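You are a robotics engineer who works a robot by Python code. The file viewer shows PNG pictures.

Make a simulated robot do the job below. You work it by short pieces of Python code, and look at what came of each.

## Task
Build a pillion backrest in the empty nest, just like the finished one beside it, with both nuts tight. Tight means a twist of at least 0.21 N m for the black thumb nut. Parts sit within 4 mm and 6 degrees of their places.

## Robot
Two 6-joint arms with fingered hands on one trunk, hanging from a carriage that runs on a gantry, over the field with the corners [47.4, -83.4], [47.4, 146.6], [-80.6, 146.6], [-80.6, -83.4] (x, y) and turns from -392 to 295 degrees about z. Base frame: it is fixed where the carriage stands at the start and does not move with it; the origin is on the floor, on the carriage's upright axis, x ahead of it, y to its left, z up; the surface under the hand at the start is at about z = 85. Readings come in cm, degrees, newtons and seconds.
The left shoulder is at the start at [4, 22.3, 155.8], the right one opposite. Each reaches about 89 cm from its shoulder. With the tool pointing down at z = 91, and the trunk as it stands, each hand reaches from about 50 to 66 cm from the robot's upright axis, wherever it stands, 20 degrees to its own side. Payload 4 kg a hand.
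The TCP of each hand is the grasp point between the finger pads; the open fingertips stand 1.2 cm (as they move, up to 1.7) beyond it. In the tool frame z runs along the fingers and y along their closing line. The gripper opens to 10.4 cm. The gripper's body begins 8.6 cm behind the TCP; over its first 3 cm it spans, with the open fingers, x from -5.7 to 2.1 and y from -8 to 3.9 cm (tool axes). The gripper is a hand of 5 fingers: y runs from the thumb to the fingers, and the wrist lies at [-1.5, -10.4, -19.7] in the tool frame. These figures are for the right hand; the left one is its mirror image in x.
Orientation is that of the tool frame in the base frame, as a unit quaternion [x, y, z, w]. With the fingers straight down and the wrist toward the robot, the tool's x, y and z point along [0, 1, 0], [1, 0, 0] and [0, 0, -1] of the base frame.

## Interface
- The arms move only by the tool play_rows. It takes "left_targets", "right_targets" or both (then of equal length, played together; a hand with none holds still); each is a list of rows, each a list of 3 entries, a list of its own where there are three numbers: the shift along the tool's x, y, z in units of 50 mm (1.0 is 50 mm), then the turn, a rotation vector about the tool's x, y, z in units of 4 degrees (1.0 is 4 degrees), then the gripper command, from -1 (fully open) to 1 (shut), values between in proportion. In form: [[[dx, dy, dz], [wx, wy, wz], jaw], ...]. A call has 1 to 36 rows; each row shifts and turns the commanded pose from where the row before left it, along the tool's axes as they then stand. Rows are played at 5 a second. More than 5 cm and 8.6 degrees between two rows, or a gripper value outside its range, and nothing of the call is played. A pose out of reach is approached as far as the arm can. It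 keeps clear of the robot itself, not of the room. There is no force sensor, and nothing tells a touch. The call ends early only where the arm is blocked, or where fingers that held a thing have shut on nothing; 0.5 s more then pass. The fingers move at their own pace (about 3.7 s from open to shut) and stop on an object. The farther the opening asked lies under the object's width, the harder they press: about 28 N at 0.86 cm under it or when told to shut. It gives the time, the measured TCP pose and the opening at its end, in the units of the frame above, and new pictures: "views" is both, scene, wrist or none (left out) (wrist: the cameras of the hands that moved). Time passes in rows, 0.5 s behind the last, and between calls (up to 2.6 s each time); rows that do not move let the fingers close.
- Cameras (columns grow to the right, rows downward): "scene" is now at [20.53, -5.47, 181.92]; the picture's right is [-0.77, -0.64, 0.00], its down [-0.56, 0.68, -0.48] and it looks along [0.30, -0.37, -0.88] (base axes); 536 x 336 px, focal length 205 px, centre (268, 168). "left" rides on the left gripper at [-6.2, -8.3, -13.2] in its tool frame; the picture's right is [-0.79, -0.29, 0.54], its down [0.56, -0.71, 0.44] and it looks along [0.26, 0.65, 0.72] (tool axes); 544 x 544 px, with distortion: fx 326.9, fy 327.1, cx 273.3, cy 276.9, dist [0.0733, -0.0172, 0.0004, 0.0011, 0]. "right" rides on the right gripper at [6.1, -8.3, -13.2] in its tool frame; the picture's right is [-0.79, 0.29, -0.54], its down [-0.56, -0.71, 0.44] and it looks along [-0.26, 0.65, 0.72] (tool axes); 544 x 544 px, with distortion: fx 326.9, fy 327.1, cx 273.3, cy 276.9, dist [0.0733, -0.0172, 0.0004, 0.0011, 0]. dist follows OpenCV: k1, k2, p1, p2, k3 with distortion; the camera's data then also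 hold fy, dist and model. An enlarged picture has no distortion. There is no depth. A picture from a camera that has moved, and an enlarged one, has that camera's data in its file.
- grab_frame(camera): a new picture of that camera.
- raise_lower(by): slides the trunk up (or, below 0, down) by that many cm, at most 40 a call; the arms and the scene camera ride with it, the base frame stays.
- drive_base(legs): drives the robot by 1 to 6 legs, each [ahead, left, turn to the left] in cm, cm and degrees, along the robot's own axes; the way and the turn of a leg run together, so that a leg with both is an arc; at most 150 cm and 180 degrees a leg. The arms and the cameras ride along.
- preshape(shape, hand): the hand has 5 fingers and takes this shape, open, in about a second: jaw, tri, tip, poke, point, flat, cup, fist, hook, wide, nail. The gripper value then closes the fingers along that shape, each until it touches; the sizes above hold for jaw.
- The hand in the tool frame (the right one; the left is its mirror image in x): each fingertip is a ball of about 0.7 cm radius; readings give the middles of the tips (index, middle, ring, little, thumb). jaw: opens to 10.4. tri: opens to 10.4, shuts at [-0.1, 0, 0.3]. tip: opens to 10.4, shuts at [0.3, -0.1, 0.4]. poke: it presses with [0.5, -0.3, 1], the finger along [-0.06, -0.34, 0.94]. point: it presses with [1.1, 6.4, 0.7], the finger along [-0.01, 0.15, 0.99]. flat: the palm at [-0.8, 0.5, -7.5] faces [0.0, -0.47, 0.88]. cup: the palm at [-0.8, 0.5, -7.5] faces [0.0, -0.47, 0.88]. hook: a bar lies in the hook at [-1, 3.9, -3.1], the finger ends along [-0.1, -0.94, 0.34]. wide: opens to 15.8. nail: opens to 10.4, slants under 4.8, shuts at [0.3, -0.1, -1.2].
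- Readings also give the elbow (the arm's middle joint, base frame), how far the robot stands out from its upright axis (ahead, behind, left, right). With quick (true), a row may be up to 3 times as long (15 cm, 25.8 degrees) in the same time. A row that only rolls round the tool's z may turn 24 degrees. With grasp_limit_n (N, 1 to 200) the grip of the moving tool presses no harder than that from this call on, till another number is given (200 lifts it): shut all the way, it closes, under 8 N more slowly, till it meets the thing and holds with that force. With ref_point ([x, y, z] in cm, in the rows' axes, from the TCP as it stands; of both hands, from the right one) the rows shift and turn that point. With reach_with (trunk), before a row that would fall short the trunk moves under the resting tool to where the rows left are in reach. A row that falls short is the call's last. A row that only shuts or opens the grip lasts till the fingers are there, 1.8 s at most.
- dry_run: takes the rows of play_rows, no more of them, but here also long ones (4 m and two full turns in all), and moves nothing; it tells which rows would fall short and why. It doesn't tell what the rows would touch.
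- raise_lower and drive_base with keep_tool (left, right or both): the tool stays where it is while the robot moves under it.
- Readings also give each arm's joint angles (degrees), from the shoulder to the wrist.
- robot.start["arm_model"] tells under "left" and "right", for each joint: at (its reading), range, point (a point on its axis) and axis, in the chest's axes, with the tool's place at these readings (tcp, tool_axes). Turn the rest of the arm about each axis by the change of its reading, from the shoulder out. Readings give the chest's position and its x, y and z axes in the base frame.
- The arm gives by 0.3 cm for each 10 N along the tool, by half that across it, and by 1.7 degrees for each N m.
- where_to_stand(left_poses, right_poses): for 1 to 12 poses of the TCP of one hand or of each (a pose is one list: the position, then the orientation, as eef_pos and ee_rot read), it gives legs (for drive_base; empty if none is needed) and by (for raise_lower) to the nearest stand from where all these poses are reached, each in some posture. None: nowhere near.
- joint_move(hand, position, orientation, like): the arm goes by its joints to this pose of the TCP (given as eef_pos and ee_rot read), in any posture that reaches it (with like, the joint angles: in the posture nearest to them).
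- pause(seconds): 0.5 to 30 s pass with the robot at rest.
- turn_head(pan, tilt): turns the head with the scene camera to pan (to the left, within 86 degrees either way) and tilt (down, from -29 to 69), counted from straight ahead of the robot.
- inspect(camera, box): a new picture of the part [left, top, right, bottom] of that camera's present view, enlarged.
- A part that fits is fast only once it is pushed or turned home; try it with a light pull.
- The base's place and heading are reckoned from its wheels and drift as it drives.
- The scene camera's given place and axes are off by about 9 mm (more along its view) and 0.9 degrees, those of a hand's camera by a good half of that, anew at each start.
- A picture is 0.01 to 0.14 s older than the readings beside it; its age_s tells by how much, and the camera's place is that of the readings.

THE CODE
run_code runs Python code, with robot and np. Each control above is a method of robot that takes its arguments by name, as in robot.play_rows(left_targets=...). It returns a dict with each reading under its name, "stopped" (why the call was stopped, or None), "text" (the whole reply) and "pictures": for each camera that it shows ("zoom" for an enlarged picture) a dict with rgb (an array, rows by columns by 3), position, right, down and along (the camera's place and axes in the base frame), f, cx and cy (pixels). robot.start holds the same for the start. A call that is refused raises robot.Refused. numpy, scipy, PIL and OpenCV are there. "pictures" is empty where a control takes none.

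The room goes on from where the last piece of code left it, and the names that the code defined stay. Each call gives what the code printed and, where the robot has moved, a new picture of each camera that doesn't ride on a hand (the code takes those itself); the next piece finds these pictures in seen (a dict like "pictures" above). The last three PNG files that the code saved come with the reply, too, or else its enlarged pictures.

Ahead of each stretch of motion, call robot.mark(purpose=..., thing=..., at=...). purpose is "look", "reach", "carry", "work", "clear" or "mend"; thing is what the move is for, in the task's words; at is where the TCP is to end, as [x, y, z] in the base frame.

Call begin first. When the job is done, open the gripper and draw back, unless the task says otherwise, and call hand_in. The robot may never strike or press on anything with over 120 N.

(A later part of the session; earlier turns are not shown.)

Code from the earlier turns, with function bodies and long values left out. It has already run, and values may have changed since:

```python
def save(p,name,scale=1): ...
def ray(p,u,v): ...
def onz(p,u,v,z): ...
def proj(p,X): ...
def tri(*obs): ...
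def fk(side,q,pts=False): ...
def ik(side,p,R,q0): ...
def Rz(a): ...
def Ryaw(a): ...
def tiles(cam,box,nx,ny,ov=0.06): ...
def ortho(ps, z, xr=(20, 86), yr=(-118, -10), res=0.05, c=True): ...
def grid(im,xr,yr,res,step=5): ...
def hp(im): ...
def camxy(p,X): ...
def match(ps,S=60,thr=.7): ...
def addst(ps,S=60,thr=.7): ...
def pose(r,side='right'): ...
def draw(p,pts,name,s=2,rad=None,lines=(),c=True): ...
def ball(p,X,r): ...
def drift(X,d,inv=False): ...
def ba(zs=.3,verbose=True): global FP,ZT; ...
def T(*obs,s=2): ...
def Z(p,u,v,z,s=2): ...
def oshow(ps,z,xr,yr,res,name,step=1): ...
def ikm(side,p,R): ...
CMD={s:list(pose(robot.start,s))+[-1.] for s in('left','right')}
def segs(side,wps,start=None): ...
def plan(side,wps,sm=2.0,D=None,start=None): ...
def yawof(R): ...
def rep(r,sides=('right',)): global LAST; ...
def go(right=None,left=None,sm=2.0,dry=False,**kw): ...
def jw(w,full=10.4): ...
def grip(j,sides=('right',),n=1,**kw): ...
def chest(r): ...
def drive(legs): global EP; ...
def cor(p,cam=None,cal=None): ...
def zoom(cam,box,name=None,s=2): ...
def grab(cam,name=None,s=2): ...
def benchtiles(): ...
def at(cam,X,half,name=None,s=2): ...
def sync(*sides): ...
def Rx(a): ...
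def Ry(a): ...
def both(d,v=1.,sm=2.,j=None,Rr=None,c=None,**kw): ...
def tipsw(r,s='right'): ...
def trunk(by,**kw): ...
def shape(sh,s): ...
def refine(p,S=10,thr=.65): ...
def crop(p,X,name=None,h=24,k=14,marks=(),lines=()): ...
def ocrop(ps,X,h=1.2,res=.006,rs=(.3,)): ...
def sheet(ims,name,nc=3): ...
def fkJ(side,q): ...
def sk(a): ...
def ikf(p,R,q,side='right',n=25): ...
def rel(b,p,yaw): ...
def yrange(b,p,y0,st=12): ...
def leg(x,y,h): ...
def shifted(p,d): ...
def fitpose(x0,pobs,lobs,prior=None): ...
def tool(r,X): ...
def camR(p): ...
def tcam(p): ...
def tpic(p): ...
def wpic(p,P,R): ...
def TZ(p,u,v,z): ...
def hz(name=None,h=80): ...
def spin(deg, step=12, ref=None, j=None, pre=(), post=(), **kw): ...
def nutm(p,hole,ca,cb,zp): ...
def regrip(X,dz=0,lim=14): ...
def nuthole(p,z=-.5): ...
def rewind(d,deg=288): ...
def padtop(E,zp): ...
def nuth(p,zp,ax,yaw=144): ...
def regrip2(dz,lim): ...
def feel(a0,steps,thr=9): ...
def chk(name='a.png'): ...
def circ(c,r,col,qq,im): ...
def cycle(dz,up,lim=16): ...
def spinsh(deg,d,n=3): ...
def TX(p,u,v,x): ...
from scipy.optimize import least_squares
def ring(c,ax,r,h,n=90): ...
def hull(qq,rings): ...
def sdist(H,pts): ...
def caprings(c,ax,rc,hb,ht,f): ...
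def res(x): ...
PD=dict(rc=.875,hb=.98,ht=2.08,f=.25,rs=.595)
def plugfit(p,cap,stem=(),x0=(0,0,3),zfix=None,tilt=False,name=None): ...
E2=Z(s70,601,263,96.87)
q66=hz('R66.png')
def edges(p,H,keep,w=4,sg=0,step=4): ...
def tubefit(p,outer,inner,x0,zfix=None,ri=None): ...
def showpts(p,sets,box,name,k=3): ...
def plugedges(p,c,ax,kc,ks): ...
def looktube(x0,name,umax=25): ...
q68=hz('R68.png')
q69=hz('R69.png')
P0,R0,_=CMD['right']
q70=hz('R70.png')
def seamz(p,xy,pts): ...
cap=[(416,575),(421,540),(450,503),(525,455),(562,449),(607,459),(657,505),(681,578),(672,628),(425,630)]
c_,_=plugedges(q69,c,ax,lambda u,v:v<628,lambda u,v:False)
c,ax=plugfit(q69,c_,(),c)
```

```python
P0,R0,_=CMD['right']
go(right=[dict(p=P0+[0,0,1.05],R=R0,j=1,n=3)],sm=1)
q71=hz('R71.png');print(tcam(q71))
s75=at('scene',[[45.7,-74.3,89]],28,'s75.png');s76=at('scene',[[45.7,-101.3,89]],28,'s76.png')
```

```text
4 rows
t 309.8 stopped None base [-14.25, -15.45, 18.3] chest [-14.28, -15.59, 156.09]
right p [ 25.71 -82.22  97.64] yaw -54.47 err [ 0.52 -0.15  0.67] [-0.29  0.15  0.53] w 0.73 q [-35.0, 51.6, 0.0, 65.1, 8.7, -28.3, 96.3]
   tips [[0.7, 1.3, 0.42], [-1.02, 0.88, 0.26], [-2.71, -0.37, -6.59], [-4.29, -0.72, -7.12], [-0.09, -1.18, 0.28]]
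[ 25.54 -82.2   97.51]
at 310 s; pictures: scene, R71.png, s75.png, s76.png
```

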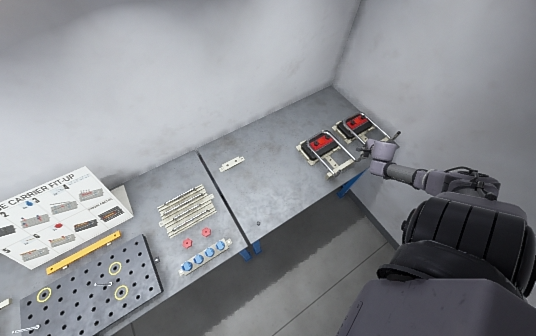

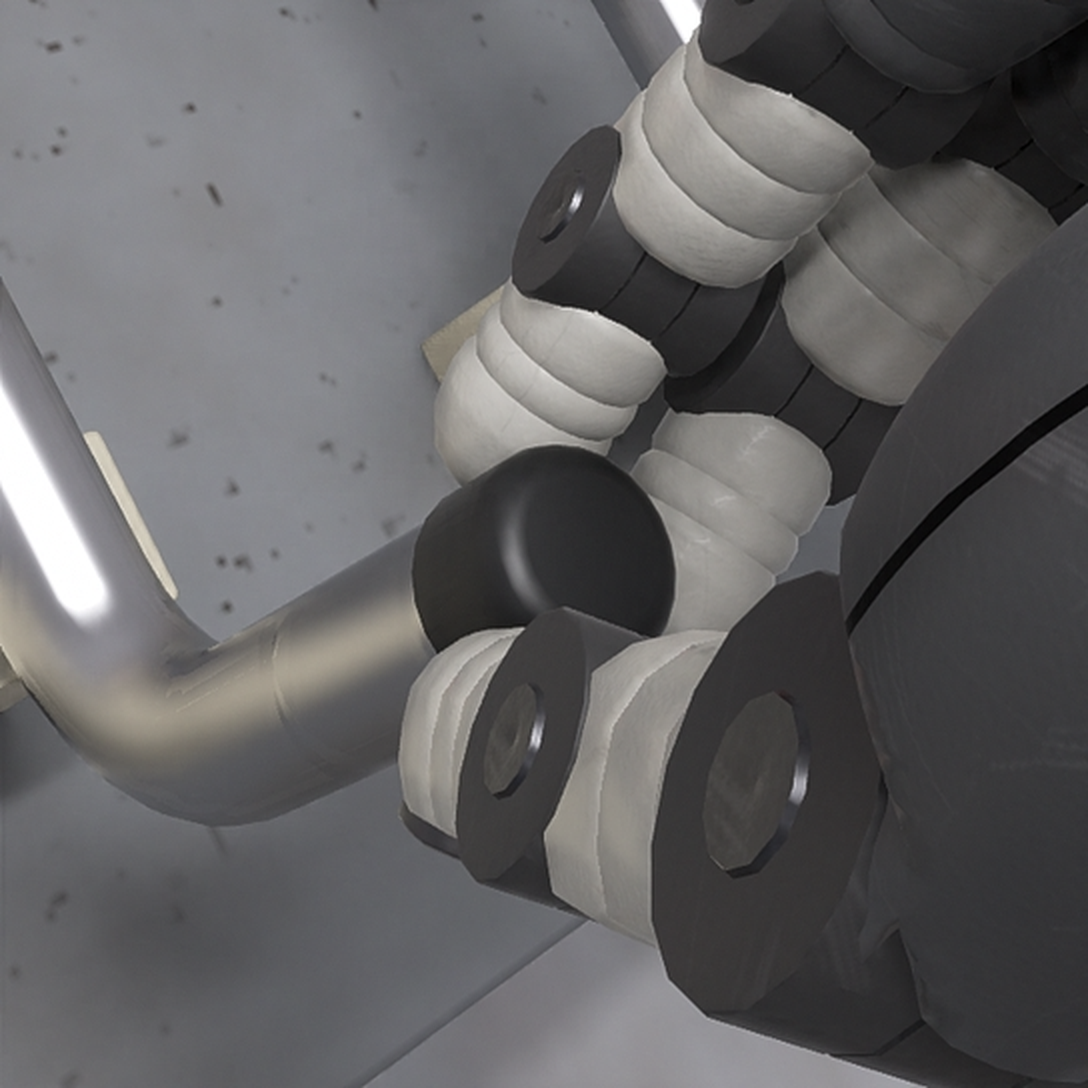

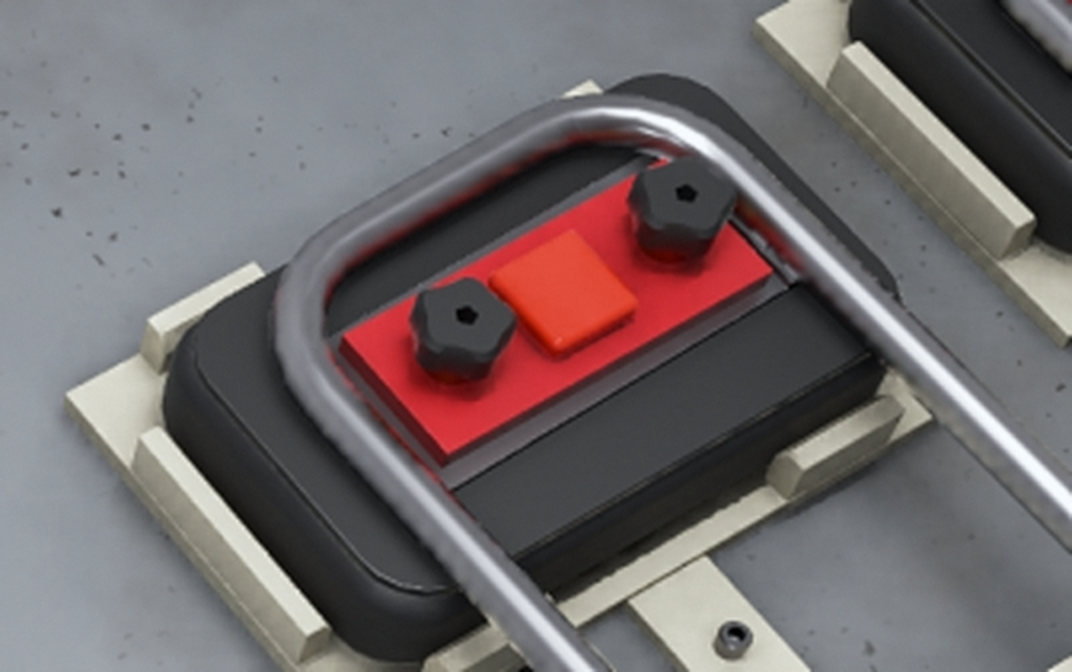

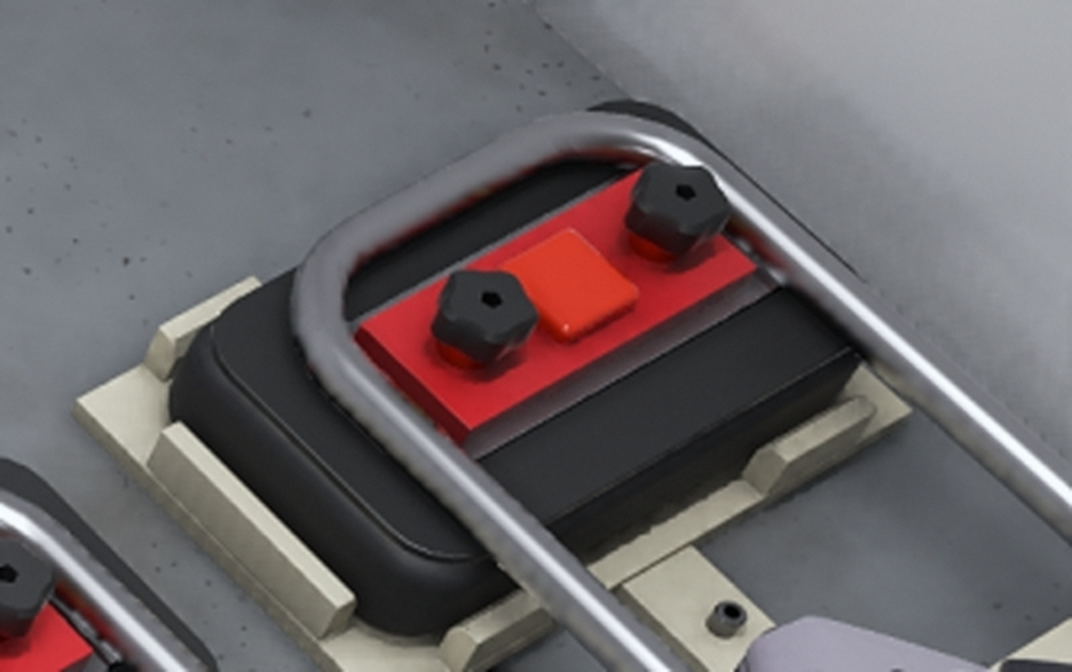

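```python
def cmp(name,a,b,z,pa=None,pb=None):
    A_=Z(pa or s75,*a,z);B_=Z(pb or s76,*b,z);print(name,A_,'diff',(A_-B_-[0,26.96,0])[:2])
cmp('nest corner',(67,395),(77,401),85.6)
cmp('nest corner2',(930,418),(911,410),85.6)
cmp('nutA',(466,315),(491,298),93.15);cmp('nutB',(686,193),(685,191),93.15)
cmp('plate1',(447,455),(470,430),90.95);cmp('plate2',(772,269),(756,264),90.95);cmp('plate3',(343,337),(360,328),90.95)
cmp('padedge1',(520,552),(560,521),89.9);cmp('padedge2',(860,355),(845,352),89.9)
cmp('hoopplate1',(460,485),(485,455),90.2);cmp('hoopplate2',(785,289),(770,288),90.2)
```

```text
nest corner [ 52.91 -63.25  85.6 ] diff [-0.02  0.02]
nest corner2 [ 38.63 -84.64  85.6 ] diff [-0.02  0.98]
nutA [ 45.56 -70.38  93.15] diff [-0.2  -0.04]
nutB [ 45.56 -78.37  93.15] diff [-0.19 -0.05]
plate1 [ 43.08 -68.33  90.95] diff [-0.23 -0.04]
plate2 [ 43.13 -80.31  90.95] diff [-0.3   0.01]
plate3 [ 47.79 -68.33  90.95] diff [-0.18 -0.14]
padedge1 [ 39.89 -68.66  89.9 ] diff [0.11 0.45]
padedge2 [ 39.9  -81.23  89.9 ] diff [ 0.01 -0.06]
hoopplate1 [ 42.4  -68.46  90.2 ] diff [-0.27  0.22]
hoopplate2 [ 42.7  -80.71  90.2 ] diff [-0.12  0.05]
at 310 s; pictures: none, as the robot has not moved
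```

```python
P0,R0,_=CMD['right']
go(right=[dict(p=P0+[0,0,.3],R=R0,j=1,n=1.5),dict(p=P0+[.15,.5,.3],R=R0,j=1,n=2.5)],sm=1)
q72=hz('R72.png');print(tcam(q72))
s77=at('scene',[[45.7,-74.3,89]],28,'s77.png');s78=at('scene',[[25.7,-66.9,95]],16,'s78.png')
```

```text
5 rows
t 311.2 stopped None base [-14.26, -15.45, 18.3] chest [-14.31, -15.57, 156.1]
right p [ 25.65 -81.7   97.81] yaw -54.62 err [ 0.31 -0.13  0.54] [-0.29  0.15  0.38] w 0.67 q [-36.0, 52.0, 0.0, 66.9, 8.3, -29.5, 97.6]
   tips [[0.7, 1.3, 0.42], [-1.02, 0.88, 0.26], [-2.71, -0.37, -6.59], [-4.29, -0.72, -7.12], [-0.13, -1.13, 0.29]]
[ 25.59 -81.61  97.81]
at 311 s; pictures: scene, R72.png, s77.png, s78.png
```

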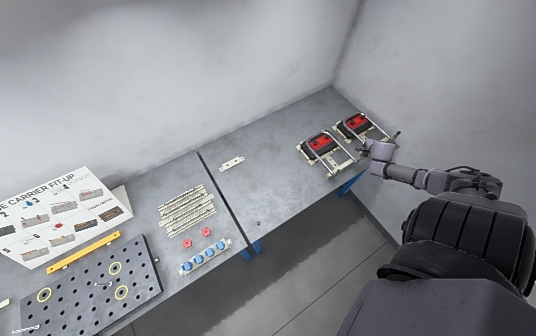

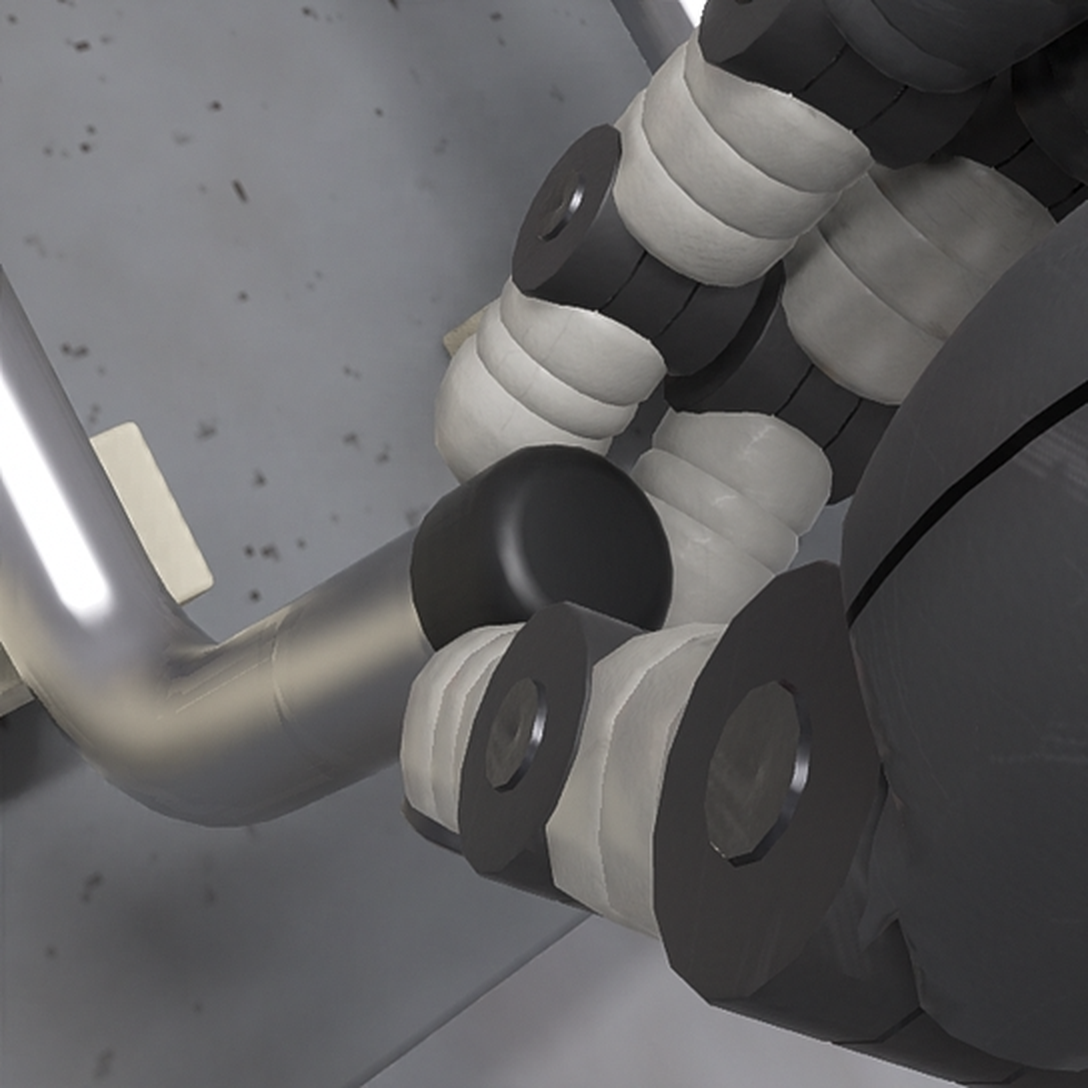

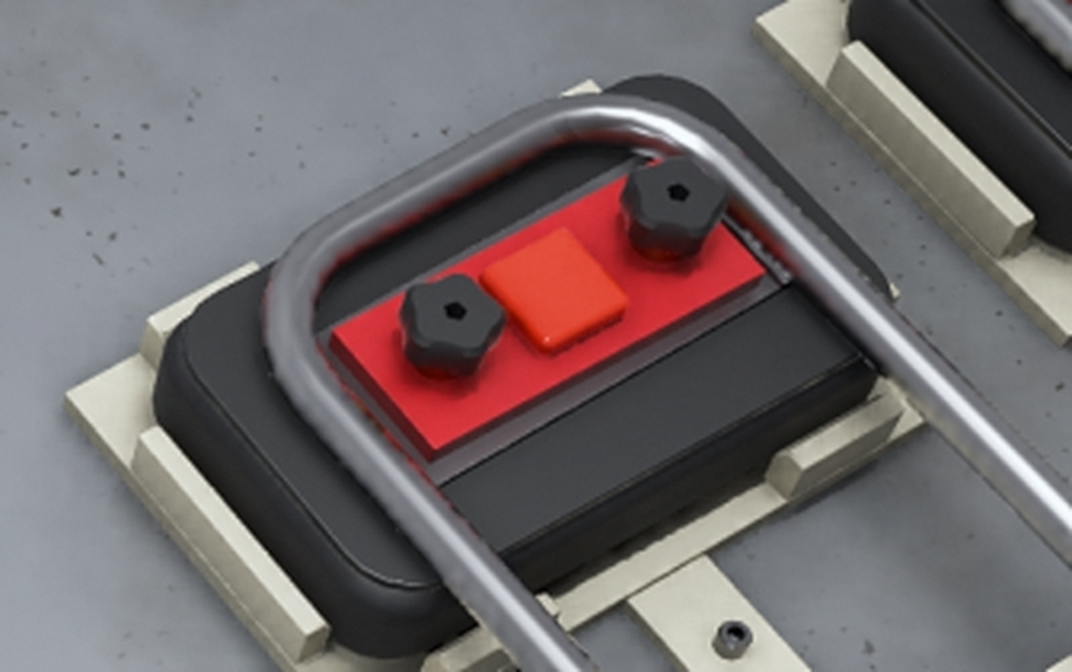

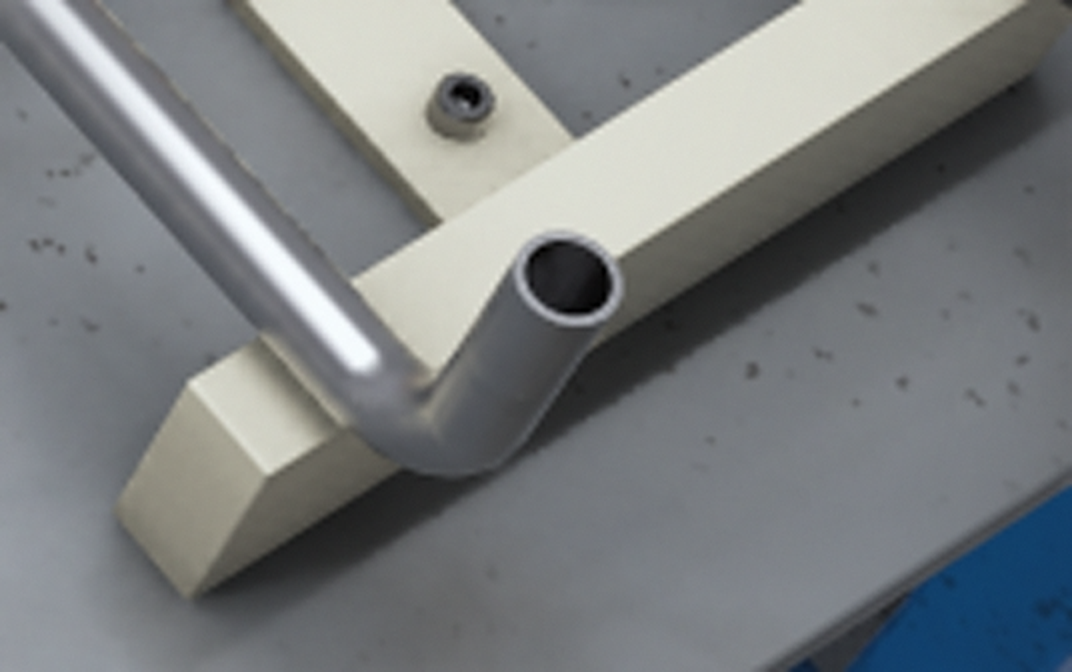

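```python
cmp('nest corner',(67,395),(77,401),85.6,s77)
cmp('nutA',(455,311),(491,298),93.17,s77);cmp('nutB',(677,192),(685,191),93.2,s77)
print(Z(s78,569,278,96.95),'nominal 25.83,-66.72')
s79=at('scene',[[27,-23,86.5]],16,'s79.png')
P0,R0,_=CMD['right']
r=go(right=[dict(p=P0+[0,0,-.33],R=R0,j=1,n=1)],sm=1)
robot.mark(purpose='clear',thing='first black plug',at=[25.6,-81.7,102])
r=grip(jw(2.9))
q73=hz('R73.png')
```

```text
nest corner [ 52.89 -63.25  85.6 ] diff [-0.03  0.02]
nutA [ 45.8  -70.19  93.17] diff [0.05 0.13]
nutB [ 45.68 -78.14  93.2 ] diff [-0.04  0.13]
[ 25.74 -66.77  96.95] nominal 25.83,-66.72
2 rows
t 311.9 stopped None base [-14.26, -15.45, 18.3] chest [-14.32, -15.59, 156.1]
right p [ 25.6  -81.71  97.6 ] yaw -54.47 err [ 0.26 -0.14  0.66] [-0.32  0.26  0.53] w 0.67 q [-35.3, 51.6, 0.0, 66.3, 8.3, -29.3, 96.9]
   tips [[0.7, 1.3, 0.42], [-1.02, 0.88, 0.26], [-2.71, -0.37, -6.59], [-4.29, -0.72, -7.12], [-0.13, -1.13, 0.29]]
t 313.2 stopped None base [-14.25, -15.45, 18.4] chest [-14.29, -15.58, 156.09]
right p [ 25.77 -81.68  97.56] yaw -54.47 err [ 0.43 -0.11  0.62] [-0.32  0.26  0.53] w 2.93 q [-35.2, 51.5, 0.0, 66.2, 8.4, -29.2, 96.7]
   tips [[0.75, 2.23, 0.48], [-1.03, 2.35, 0.45], [-2.69, -0.75, -5.65], [-4.26, -1.04, -6.29], [-0.01, -2.33, 0.35]]
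at 313 s; pictures: scene, s79.png, R73.png
```

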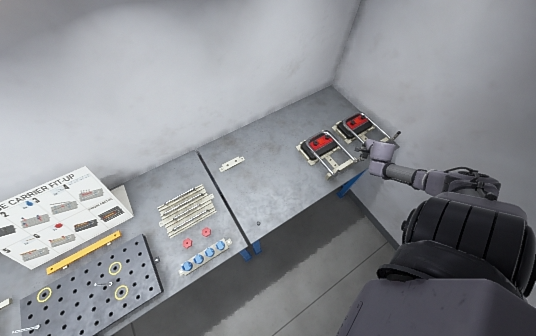

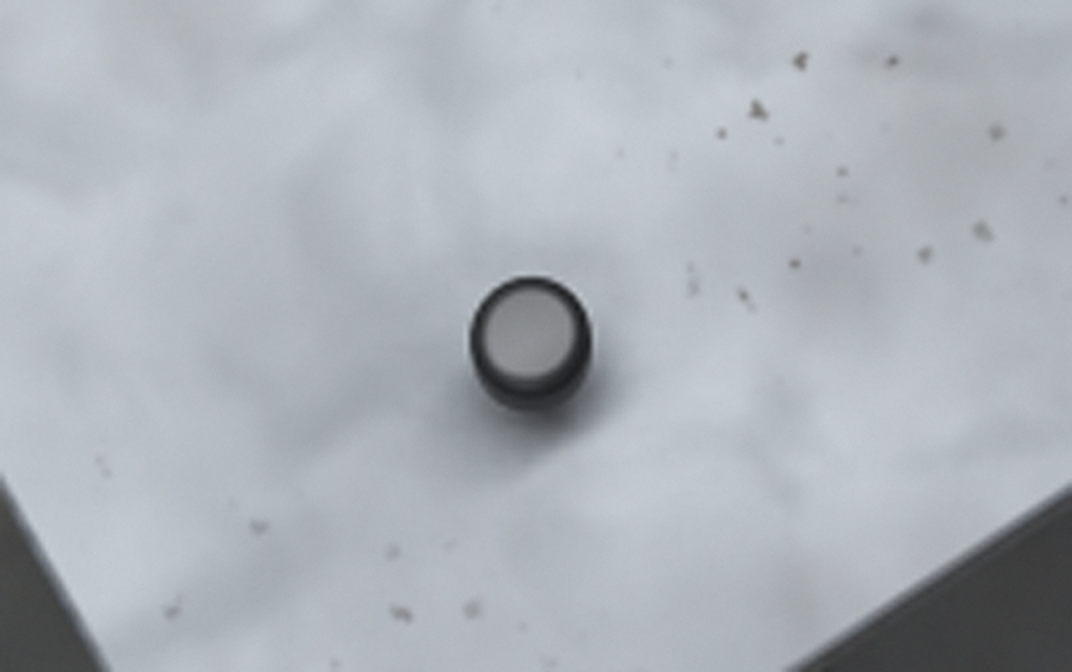

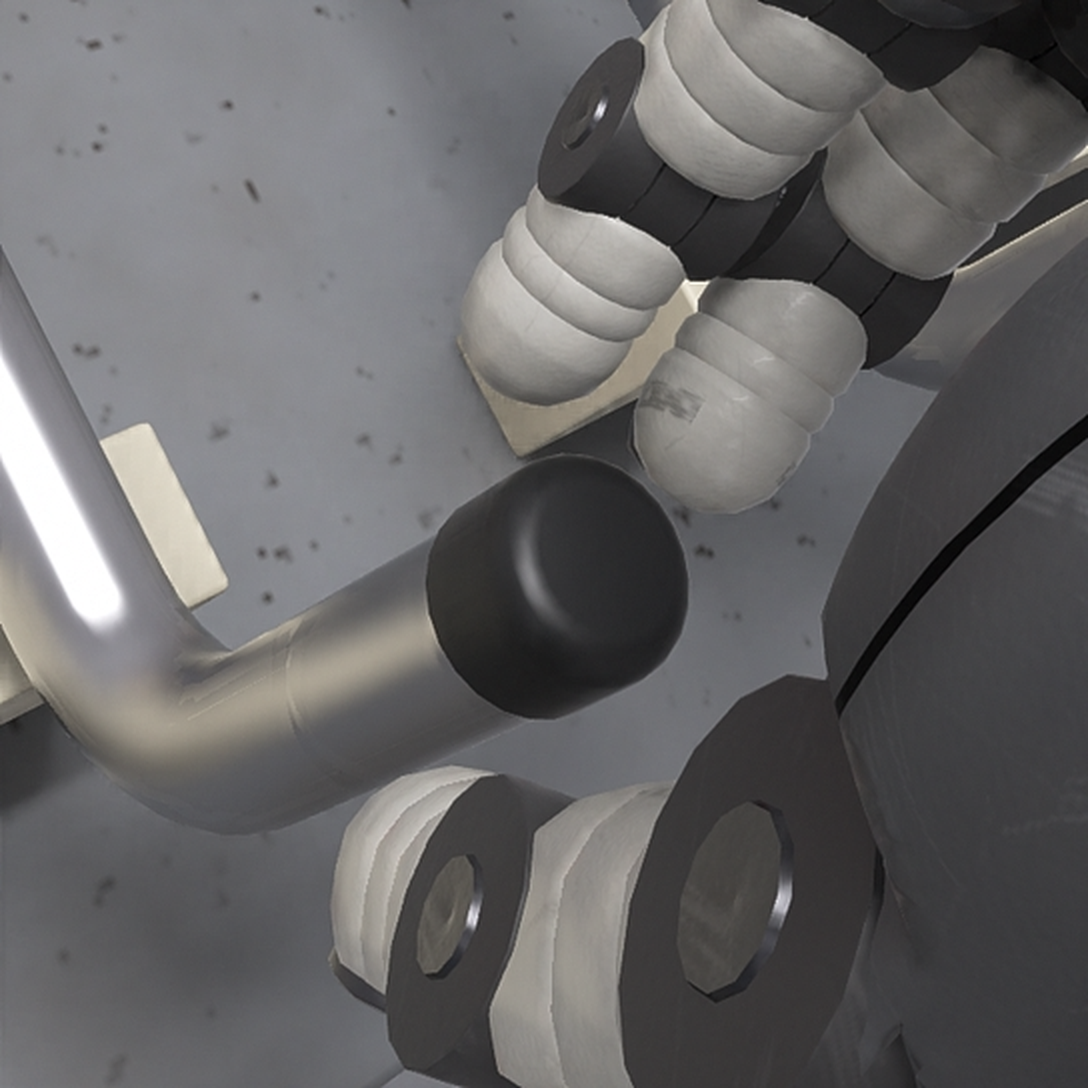

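```python
P2_=Z(s79,529,333,87.3);print(P2_)
P0,R0,_=CMD['right'];R1=Ryaw(50)
tgt=np.r_[P2_[:2],89.1]-R1@[-.05,.05,0]
path=[dict(p=P0+[0,0,3],R=R0,j=jw(3.2),n=2.5),dict(p=np.array([25.5,-64,101.5]),R=Ryaw(-35),j=jw(3.2)),dict(p=tgt+[0,-2,2.5],R=Ryaw(47),j=jw(3.2)),dict(p=tgt,R=R1,j=jw(3.2),n=2.5)]
go(right=path+[dict(p=tgt+[0,0,-2.4],R=R1,j=jw(3.2),n=1)],dry=True)
```

```text
[ 26.93 -22.84  87.3 ]
23 rows: every row is in reach
right fingertips at the last pose, as now bent (base frame): [[27.6, -20.9, 86.6], [29.0, -21.9, 86.6], [28.4, -25.2, 92.7], [29.4, -26.4, 93.3], [25.3, -24.8, 86.7]]
at 313 s; pictures: scene
```

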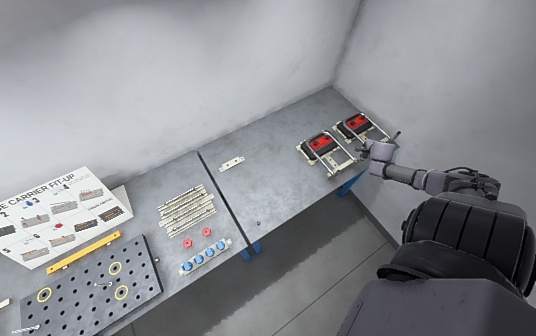

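```python
robot.mark(purpose='reach',thing='second black plug',at=[26.9,-22.85,86.95])
go(right=path)
q74=hz('R74.png');print(tcam(q74))
s80=at('scene',[[25.7,-66.9,95]],16,'s80.png');s81=at('scene',[[25.7,-87.8,95]],22,'s81.png')
```

```text
22 rows
t 318.1 stopped None base [-14.25, -15.45, 18.3] chest [-14.29, -15.58, 156.09]
right p [ 26.65 -23.05  89.33] yaw 50.38 err [-0.21 -0.21  0.23] [-0.36  0.01  0.38] w 3.11 q [-12.1, -2.3, 0.0, 88.8, 23.1, -47.3, -44.8]
   tips [[0.76, 2.38, 0.41], [-1.03, 2.35, 0.45], [-2.62, -0.68, -5.49], [-4.29, -1.03, -6.18], [-0.01, -2.42, 0.31]]
[ 26.67 -23.08  89.38]
at 318 s; pictures: scene, R74.png, s80.png, s81.png
```

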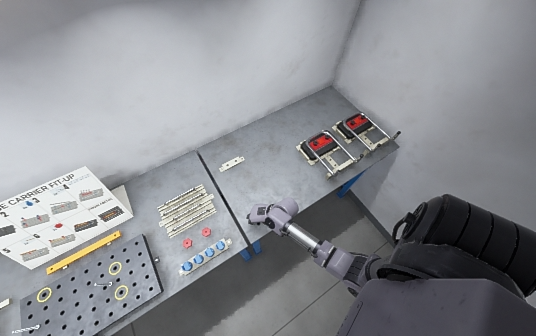

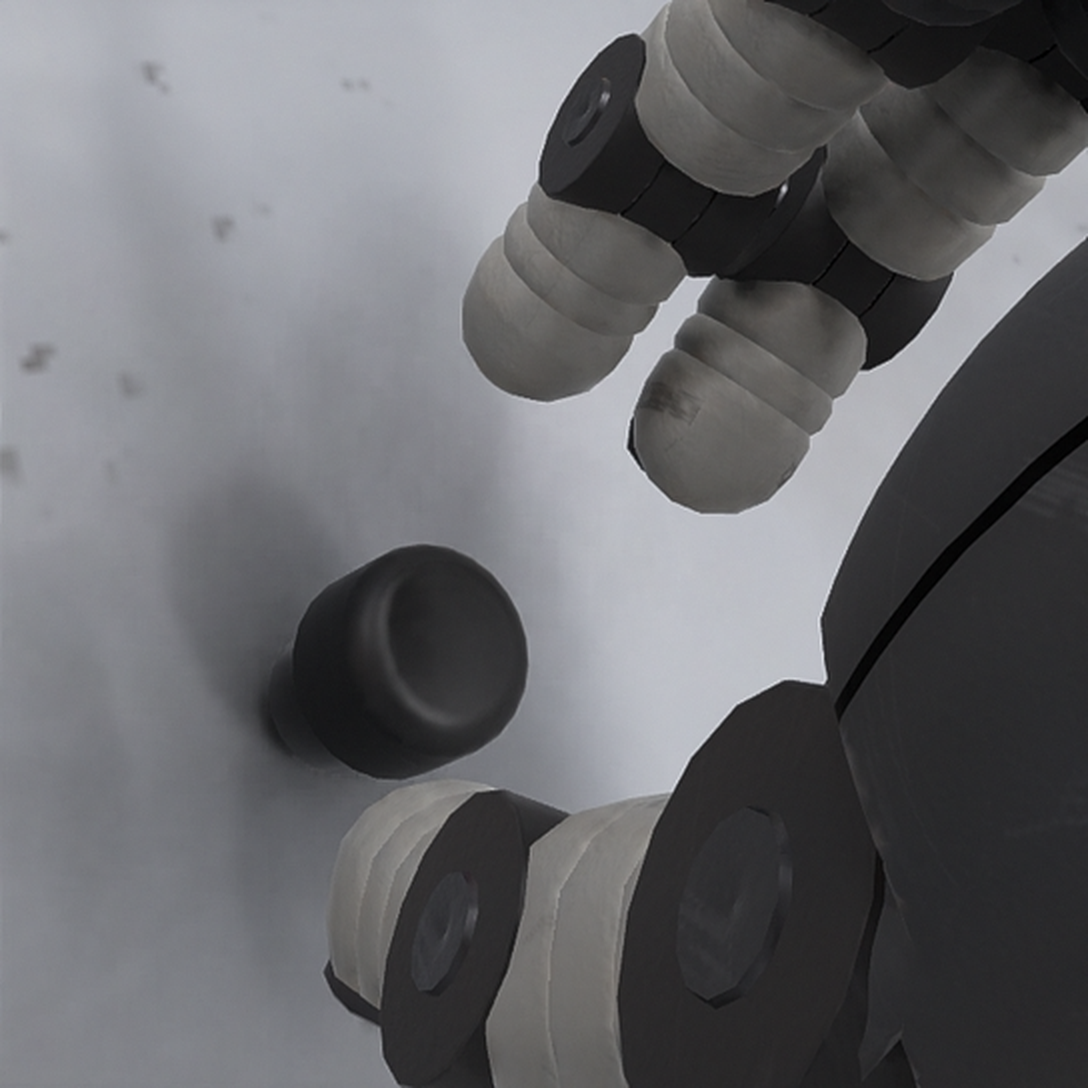

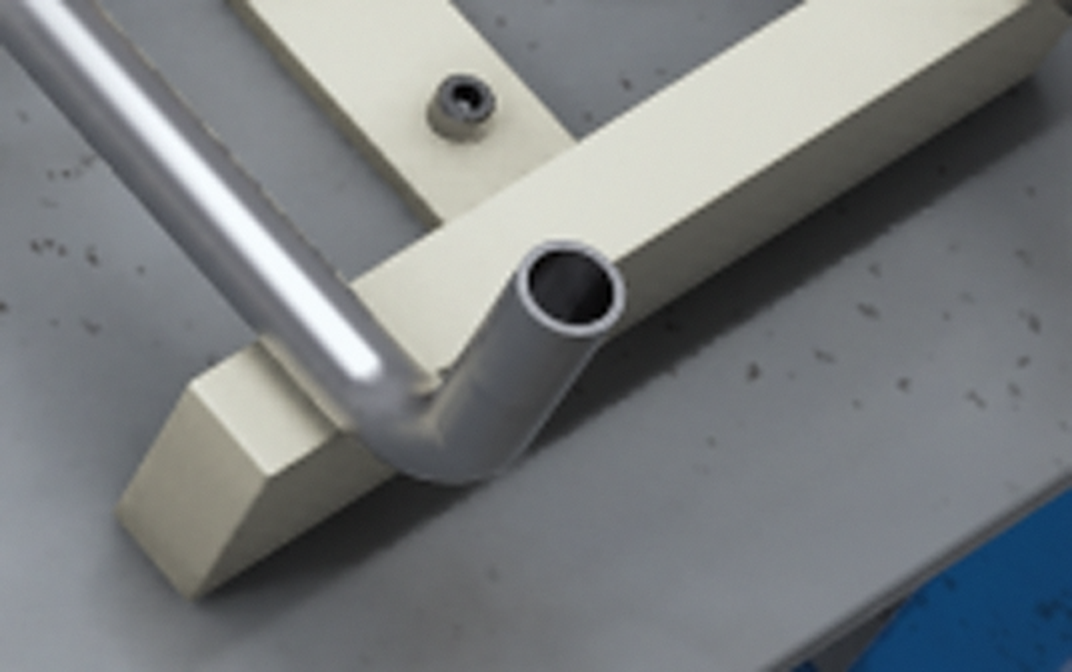

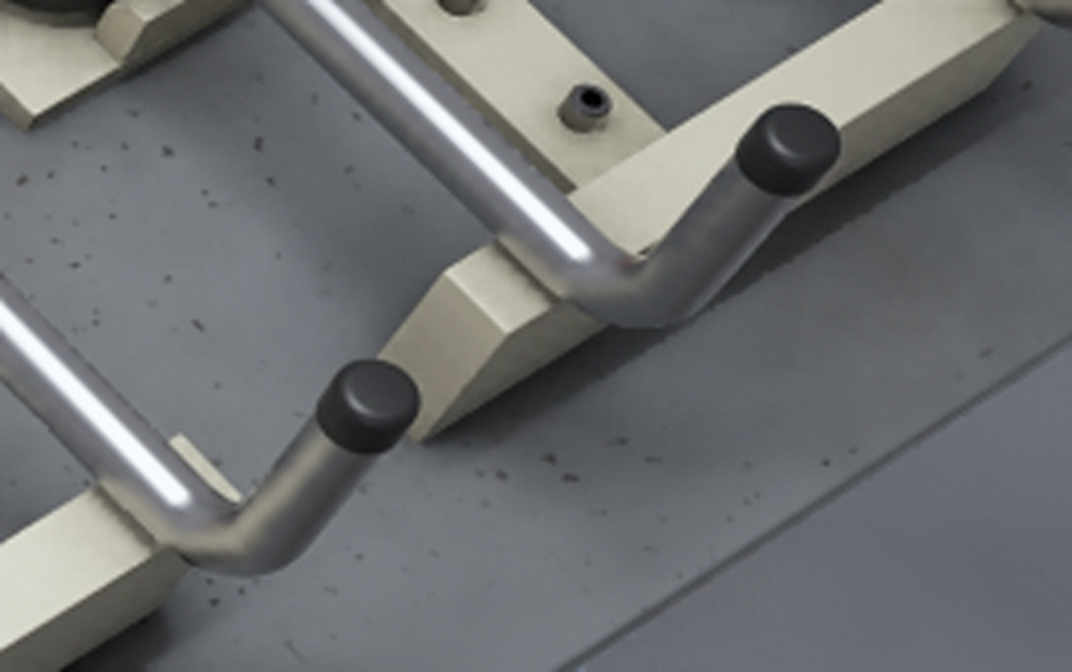

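```python
cap=[(293,657),(299,624),(326,589),(390,549),(428,544),(470,557),(510,599),(528,657),(516,707),(490,742),(410,777),(370,777),(331,754),(304,712)]
c,ax=plugfit(q74,cap,[(269,692)],(0,0,4.2));c_,_=plugedges(q74,c,ax,lambda u,v:u>310,lambda u,v:False);c,ax=plugfit(q74,c_,(),c);c,ax=plugfit(q74,c_,(),c,zfix=4.18)
d=c-[0,.1,1.75];P0,R0,_=CMD['right']
go(right=[dict(p=P0+R0@[d[0],d[1],1.0],R=R0,j=jw(3.2),n=1.5),dict(p=P0+R0@d,R=R0,j=jw(2.7),n=2.5)],sm=1)
q75=hz('R75.png');print(tcam(q75))
```

```text
foot [-0.2   0.42  4.25] top [-0.2   0.42  2.17] tilt [0. 0.] maxres 1.7
foot [-0.2   0.41  4.25] top [-0.2   0.41  2.17] tilt [-0. -0.] maxres 1.3
foot [-0.17  0.37  4.18] top [-0.17  0.37  2.1 ] tilt [-0. -0.] maxres 1.8
5 rows
t 320.2 stopped None base [-14.25, -15.45, 18.3] chest [-14.29, -15.57, 156.09]
right p [ 27.06 -22.98  87.06] yaw 50.38 err [-0.11 -0.24  0.39] [-0.36  0.01  0.38] w 2.76 q [-9.5, -1.9, 0.0, 81.9, 25.1, -43.3, -47.2]
   tips [[0.71, 2.14, 0.32], [-0.98, 2.08, 0.35], [-2.62, -0.68, -5.49], [-4.29, -1.03, -6.18], [-0.01, -2.06, 0.31]]
[ 27.11 -22.82  86.95]
at 320 s; pictures: scene, R75.png
```

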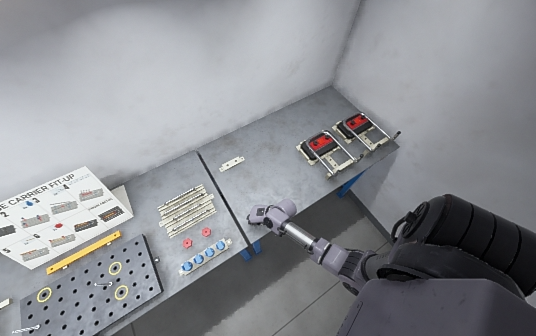

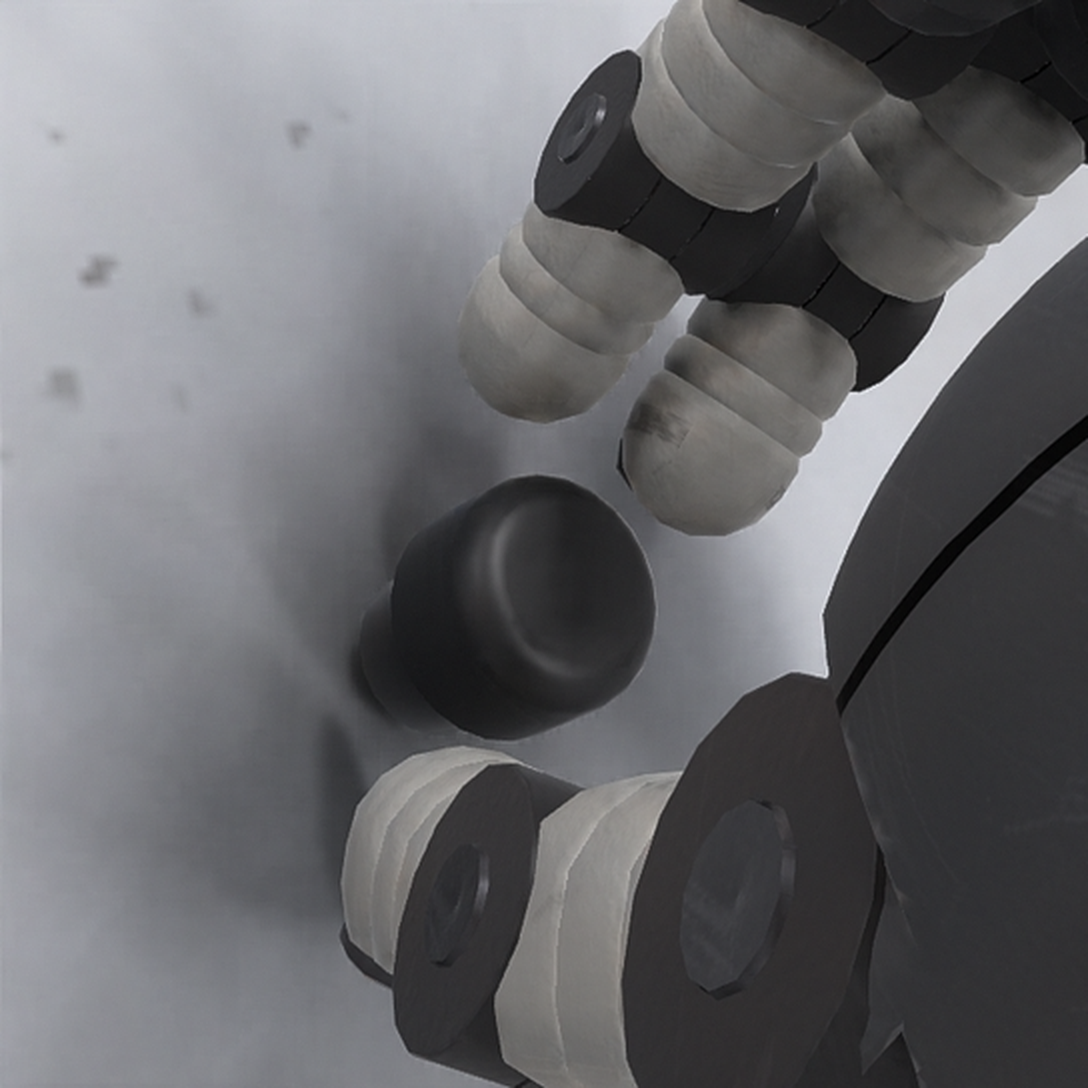

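```python
r=grip(1,grasp_limit_n=14);q76=hz('R76.png')
E1=Z(s80,571,288,96.85);print(E1)
P0,R0,_=CMD['right'];R1=Ryaw(-50)
tgt=E1-R1@[.04,.2,0]+[0,0,3.2]-[.35,-.15,.6]
path=[dict(p=P0+[0,-.1,2],R=R0,j=1,n=2.5),dict(p=np.array([26,-45,99]),R=Ryaw(0),j=1),dict(p=tgt+[0,3.5,1.5],R=Ryaw(-45),j=1),dict(p=tgt,R=R1,j=1,n=3)]
go(right=path+[dict(p=tgt+[0,0,-3.5],R=R1,j=1,n=1)],dry=True)
```

```text
t 321.7 stopped None base [-14.25, -15.45, 18.3] chest [-14.29, -15.58, 156.09]
right p [ 27.04 -22.99  87.06] yaw 50.38 err [-0.13 -0.25  0.39] [-0.36  0.01  0.38] w 0.89 q [-9.5, -1.9, 0.0, 81.9, 25.1, -43.3, -47.2]
   tips [[0.72, 1.27, 0.38], [-0.95, 0.83, 0.35], [-2.67, -0.72, -6.03], [-4.21, -0.96, -6.65], [-0.07, -1.23, 0.29]]
[ 25.63 -66.74  96.85]
21 rows: every row is in reach
right fingertips at the last pose, as now bent (base frame): [[26.8, -67.2, 96.1], [25.3, -68.0, 96.1], [23.0, -67.8, 102.5], [21.6, -68.6, 103.1], [24.6, -65.8, 96.2]]
at 322 s; pictures: scene, R76.png
```

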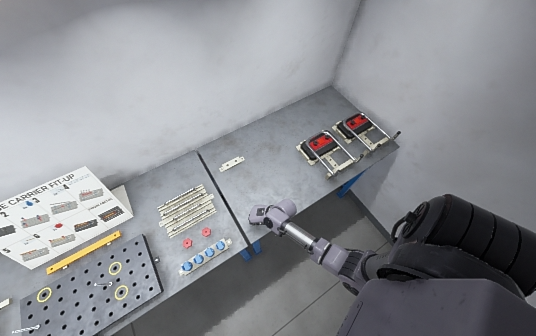

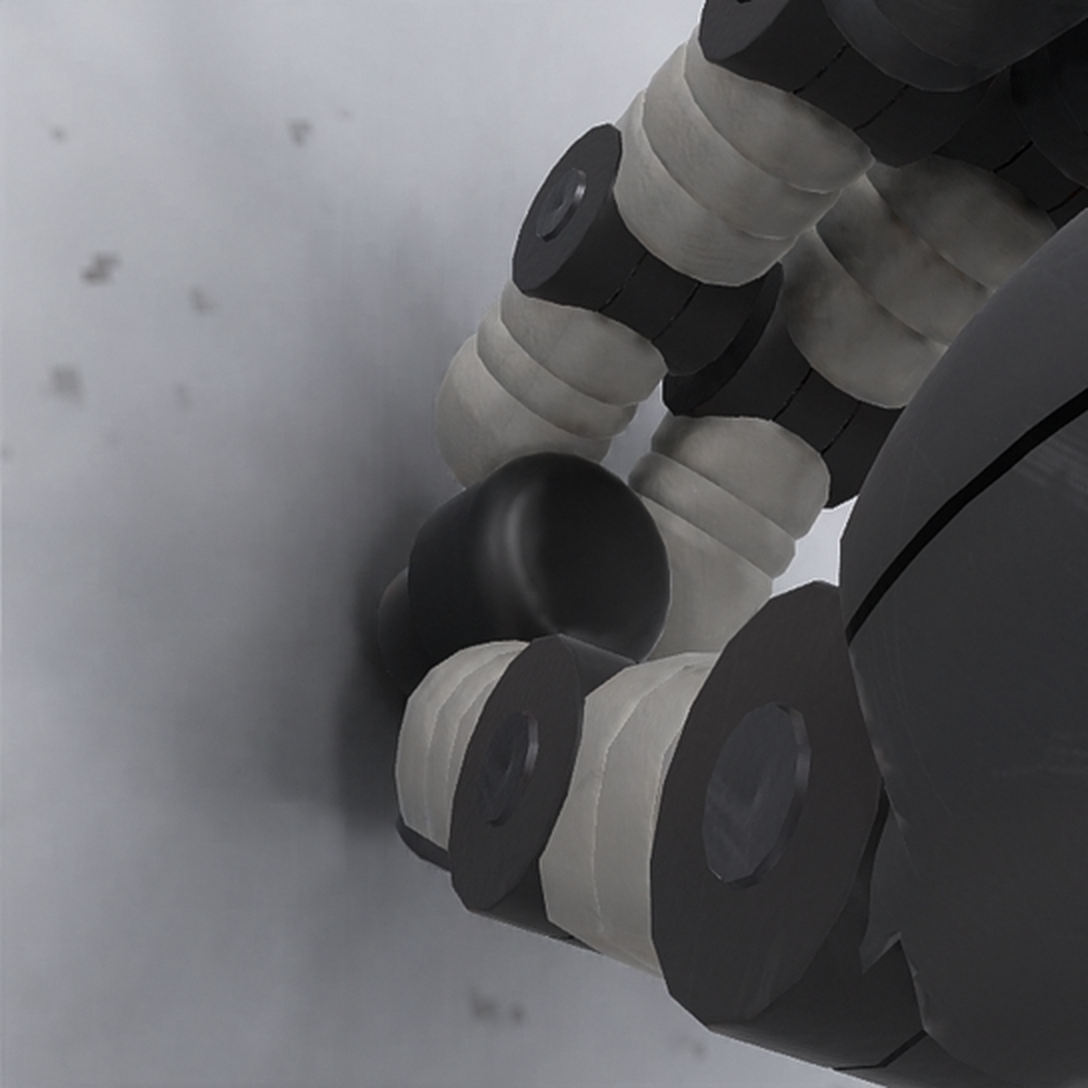

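```python
robot.mark(purpose='carry',thing='second black plug',at=[25.5,-66.6,97.6])
go(right=path)
q77=hz('R77.png');print(tcam(q77))
```

```text
20 rows
t 326.0 stopped None base [-14.25, -15.45, 18.3] chest [-14.29, -15.58, 156.09]
right p [ 25.51 -66.55  99.96] yaw -49.76 err [ 0.39 -0.09  0.51] [-0.15  0.07  0.24] w 0.74 q [-42.8, 47.8, 0.0, 95.5, -4.2, -50.4, 104.9]
   tips [[0.73, 1.4, 0.42], [-1.02, 0.76, 0.29], [-2.69, -0.44, -6.59], [-4.27, -0.68, -7.11], [0.07, -1.23, 0.27]]
[ 25.5  -66.53  99.89]
at 326 s; pictures: scene, R77.png
```

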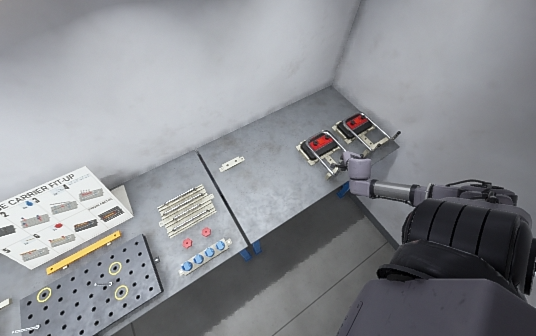

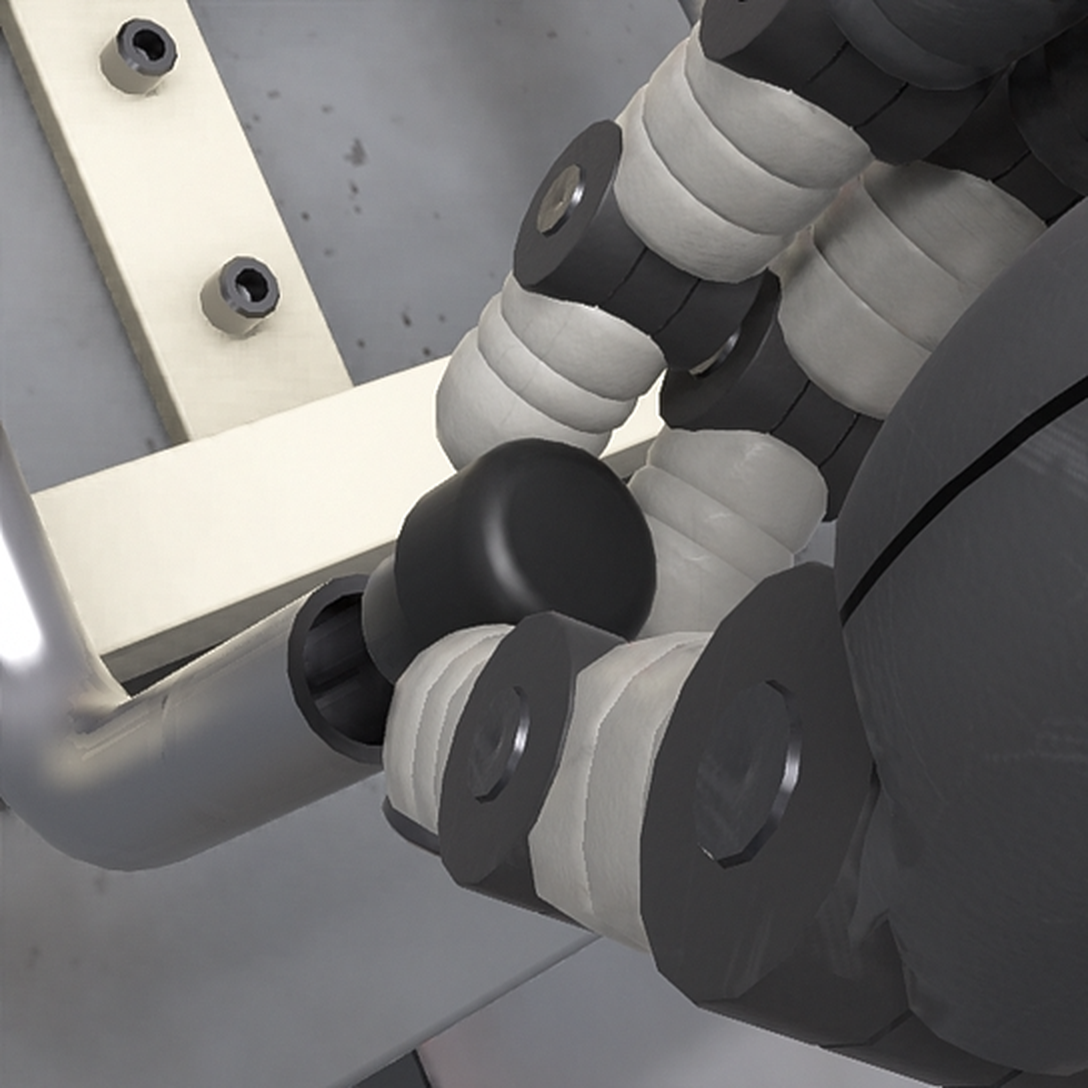

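```python
outer=[(287,655),(297,612),(325,583),(355,574),(295,703),(325,745),(360,762)];inner=[(302,660),(312,622),(335,600),(355,592),(312,703),(340,734),(370,744)]
x=tubefit(q77,outer,inner,(0,0,3.1));qq=cor(tpic(q77))
o_=edges(q77,hull(qq,[ring(x[:3],[0,0,1],.8,0)]),lambda u,v:u<(362 if v<650 else 378),sg=1);i_=edges(q77,hull(qq,[ring(x[:3],[0,0,1],x[3],0)]),lambda u,v:u<(358 if v<650 else 378),sg=1)
x=tubefit(q77,o_,i_,x[:3],ri=.644);x2=tubefit(q77,o_,i_,x[:3],zfix=3.08,ri=.644)
cap=[(394,565),(401,528),(430,494),(502,445),(540,438),(585,449),(634,496),(656,565),(648,615),(402,615)];stem=[(362,612),(368,582),(372,655)]
c,ax=plugfit(q77,cap,stem,(0,0,1.8),tilt=True)
c_,s__=plugedges(q77,c,ax,lambda u,v:v<615,lambda u,v:v<665)
c,ax=plugfit(q77,c_,s__,c,tilt=True)
```

```text
tube [0.011, 0.301, 3.074, 0.645] rms 0.73
tube [0.007, 0.303, 3.062, 0.644] rms 0.41
tube [0.001, 0.311, 3.08, 0.644] rms 0.41
foot [0.19 0.21 1.8 ] top [ 0.2   0.28 -0.28] tilt [0.29 1.99] maxres 2.4
foot [0.21 0.21 1.81] top [ 0.19  0.29 -0.27] tilt [-0.42  2.09] maxres 3.1
at 326 s; pictures: none, as the robot has not moved
```

```python
P0,R0,_=CMD['right'];R1=R0@Rx(-2);print(Rx(-2)@ax)
F=np.array([.2,.21,1.8]);tube=P0+R0@[.005,.305,3.07]
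go(right=[dict(p=tube+[0,0,.35]-R1@F,R=R1,j=1,n=2)])
q78=hz('R78.png');print(tcam(q78));qq=cor(tpic(q78))
showpts(q78,[hull(qq,[ring(F-.35*ax,ax,.8,0)]),hull(qq,[ring(F,ax,.595,0)])],(280,470,540,730),'a.png',4)
```

```text
[-0.01  0.   -1.  ]
4 rows
t 327.0 stopped None base [-14.25, -15.45, 18.3] chest [-14.29, -15.57, 156.09]
right p [ 25.3  -66.68  99.12] yaw -49.61 err [ 0.31 -0.07  0.6 ] [-0.07 -0.02  0.39] w 0.74 q [-41.3, 44.7, 0.0, 93.4, -8.5, -49.6, 104.8]
   tips [[0.73, 1.4, 0.42], [-1.02, 0.76, 0.29], [-2.69, -0.44, -6.59], [-4.27, -0.68, -7.11], [0.07, -1.23, 0.27]]
[ 25.34 -66.59  99.09]
at 327 s; pictures: scene, R78.png, a.png
```

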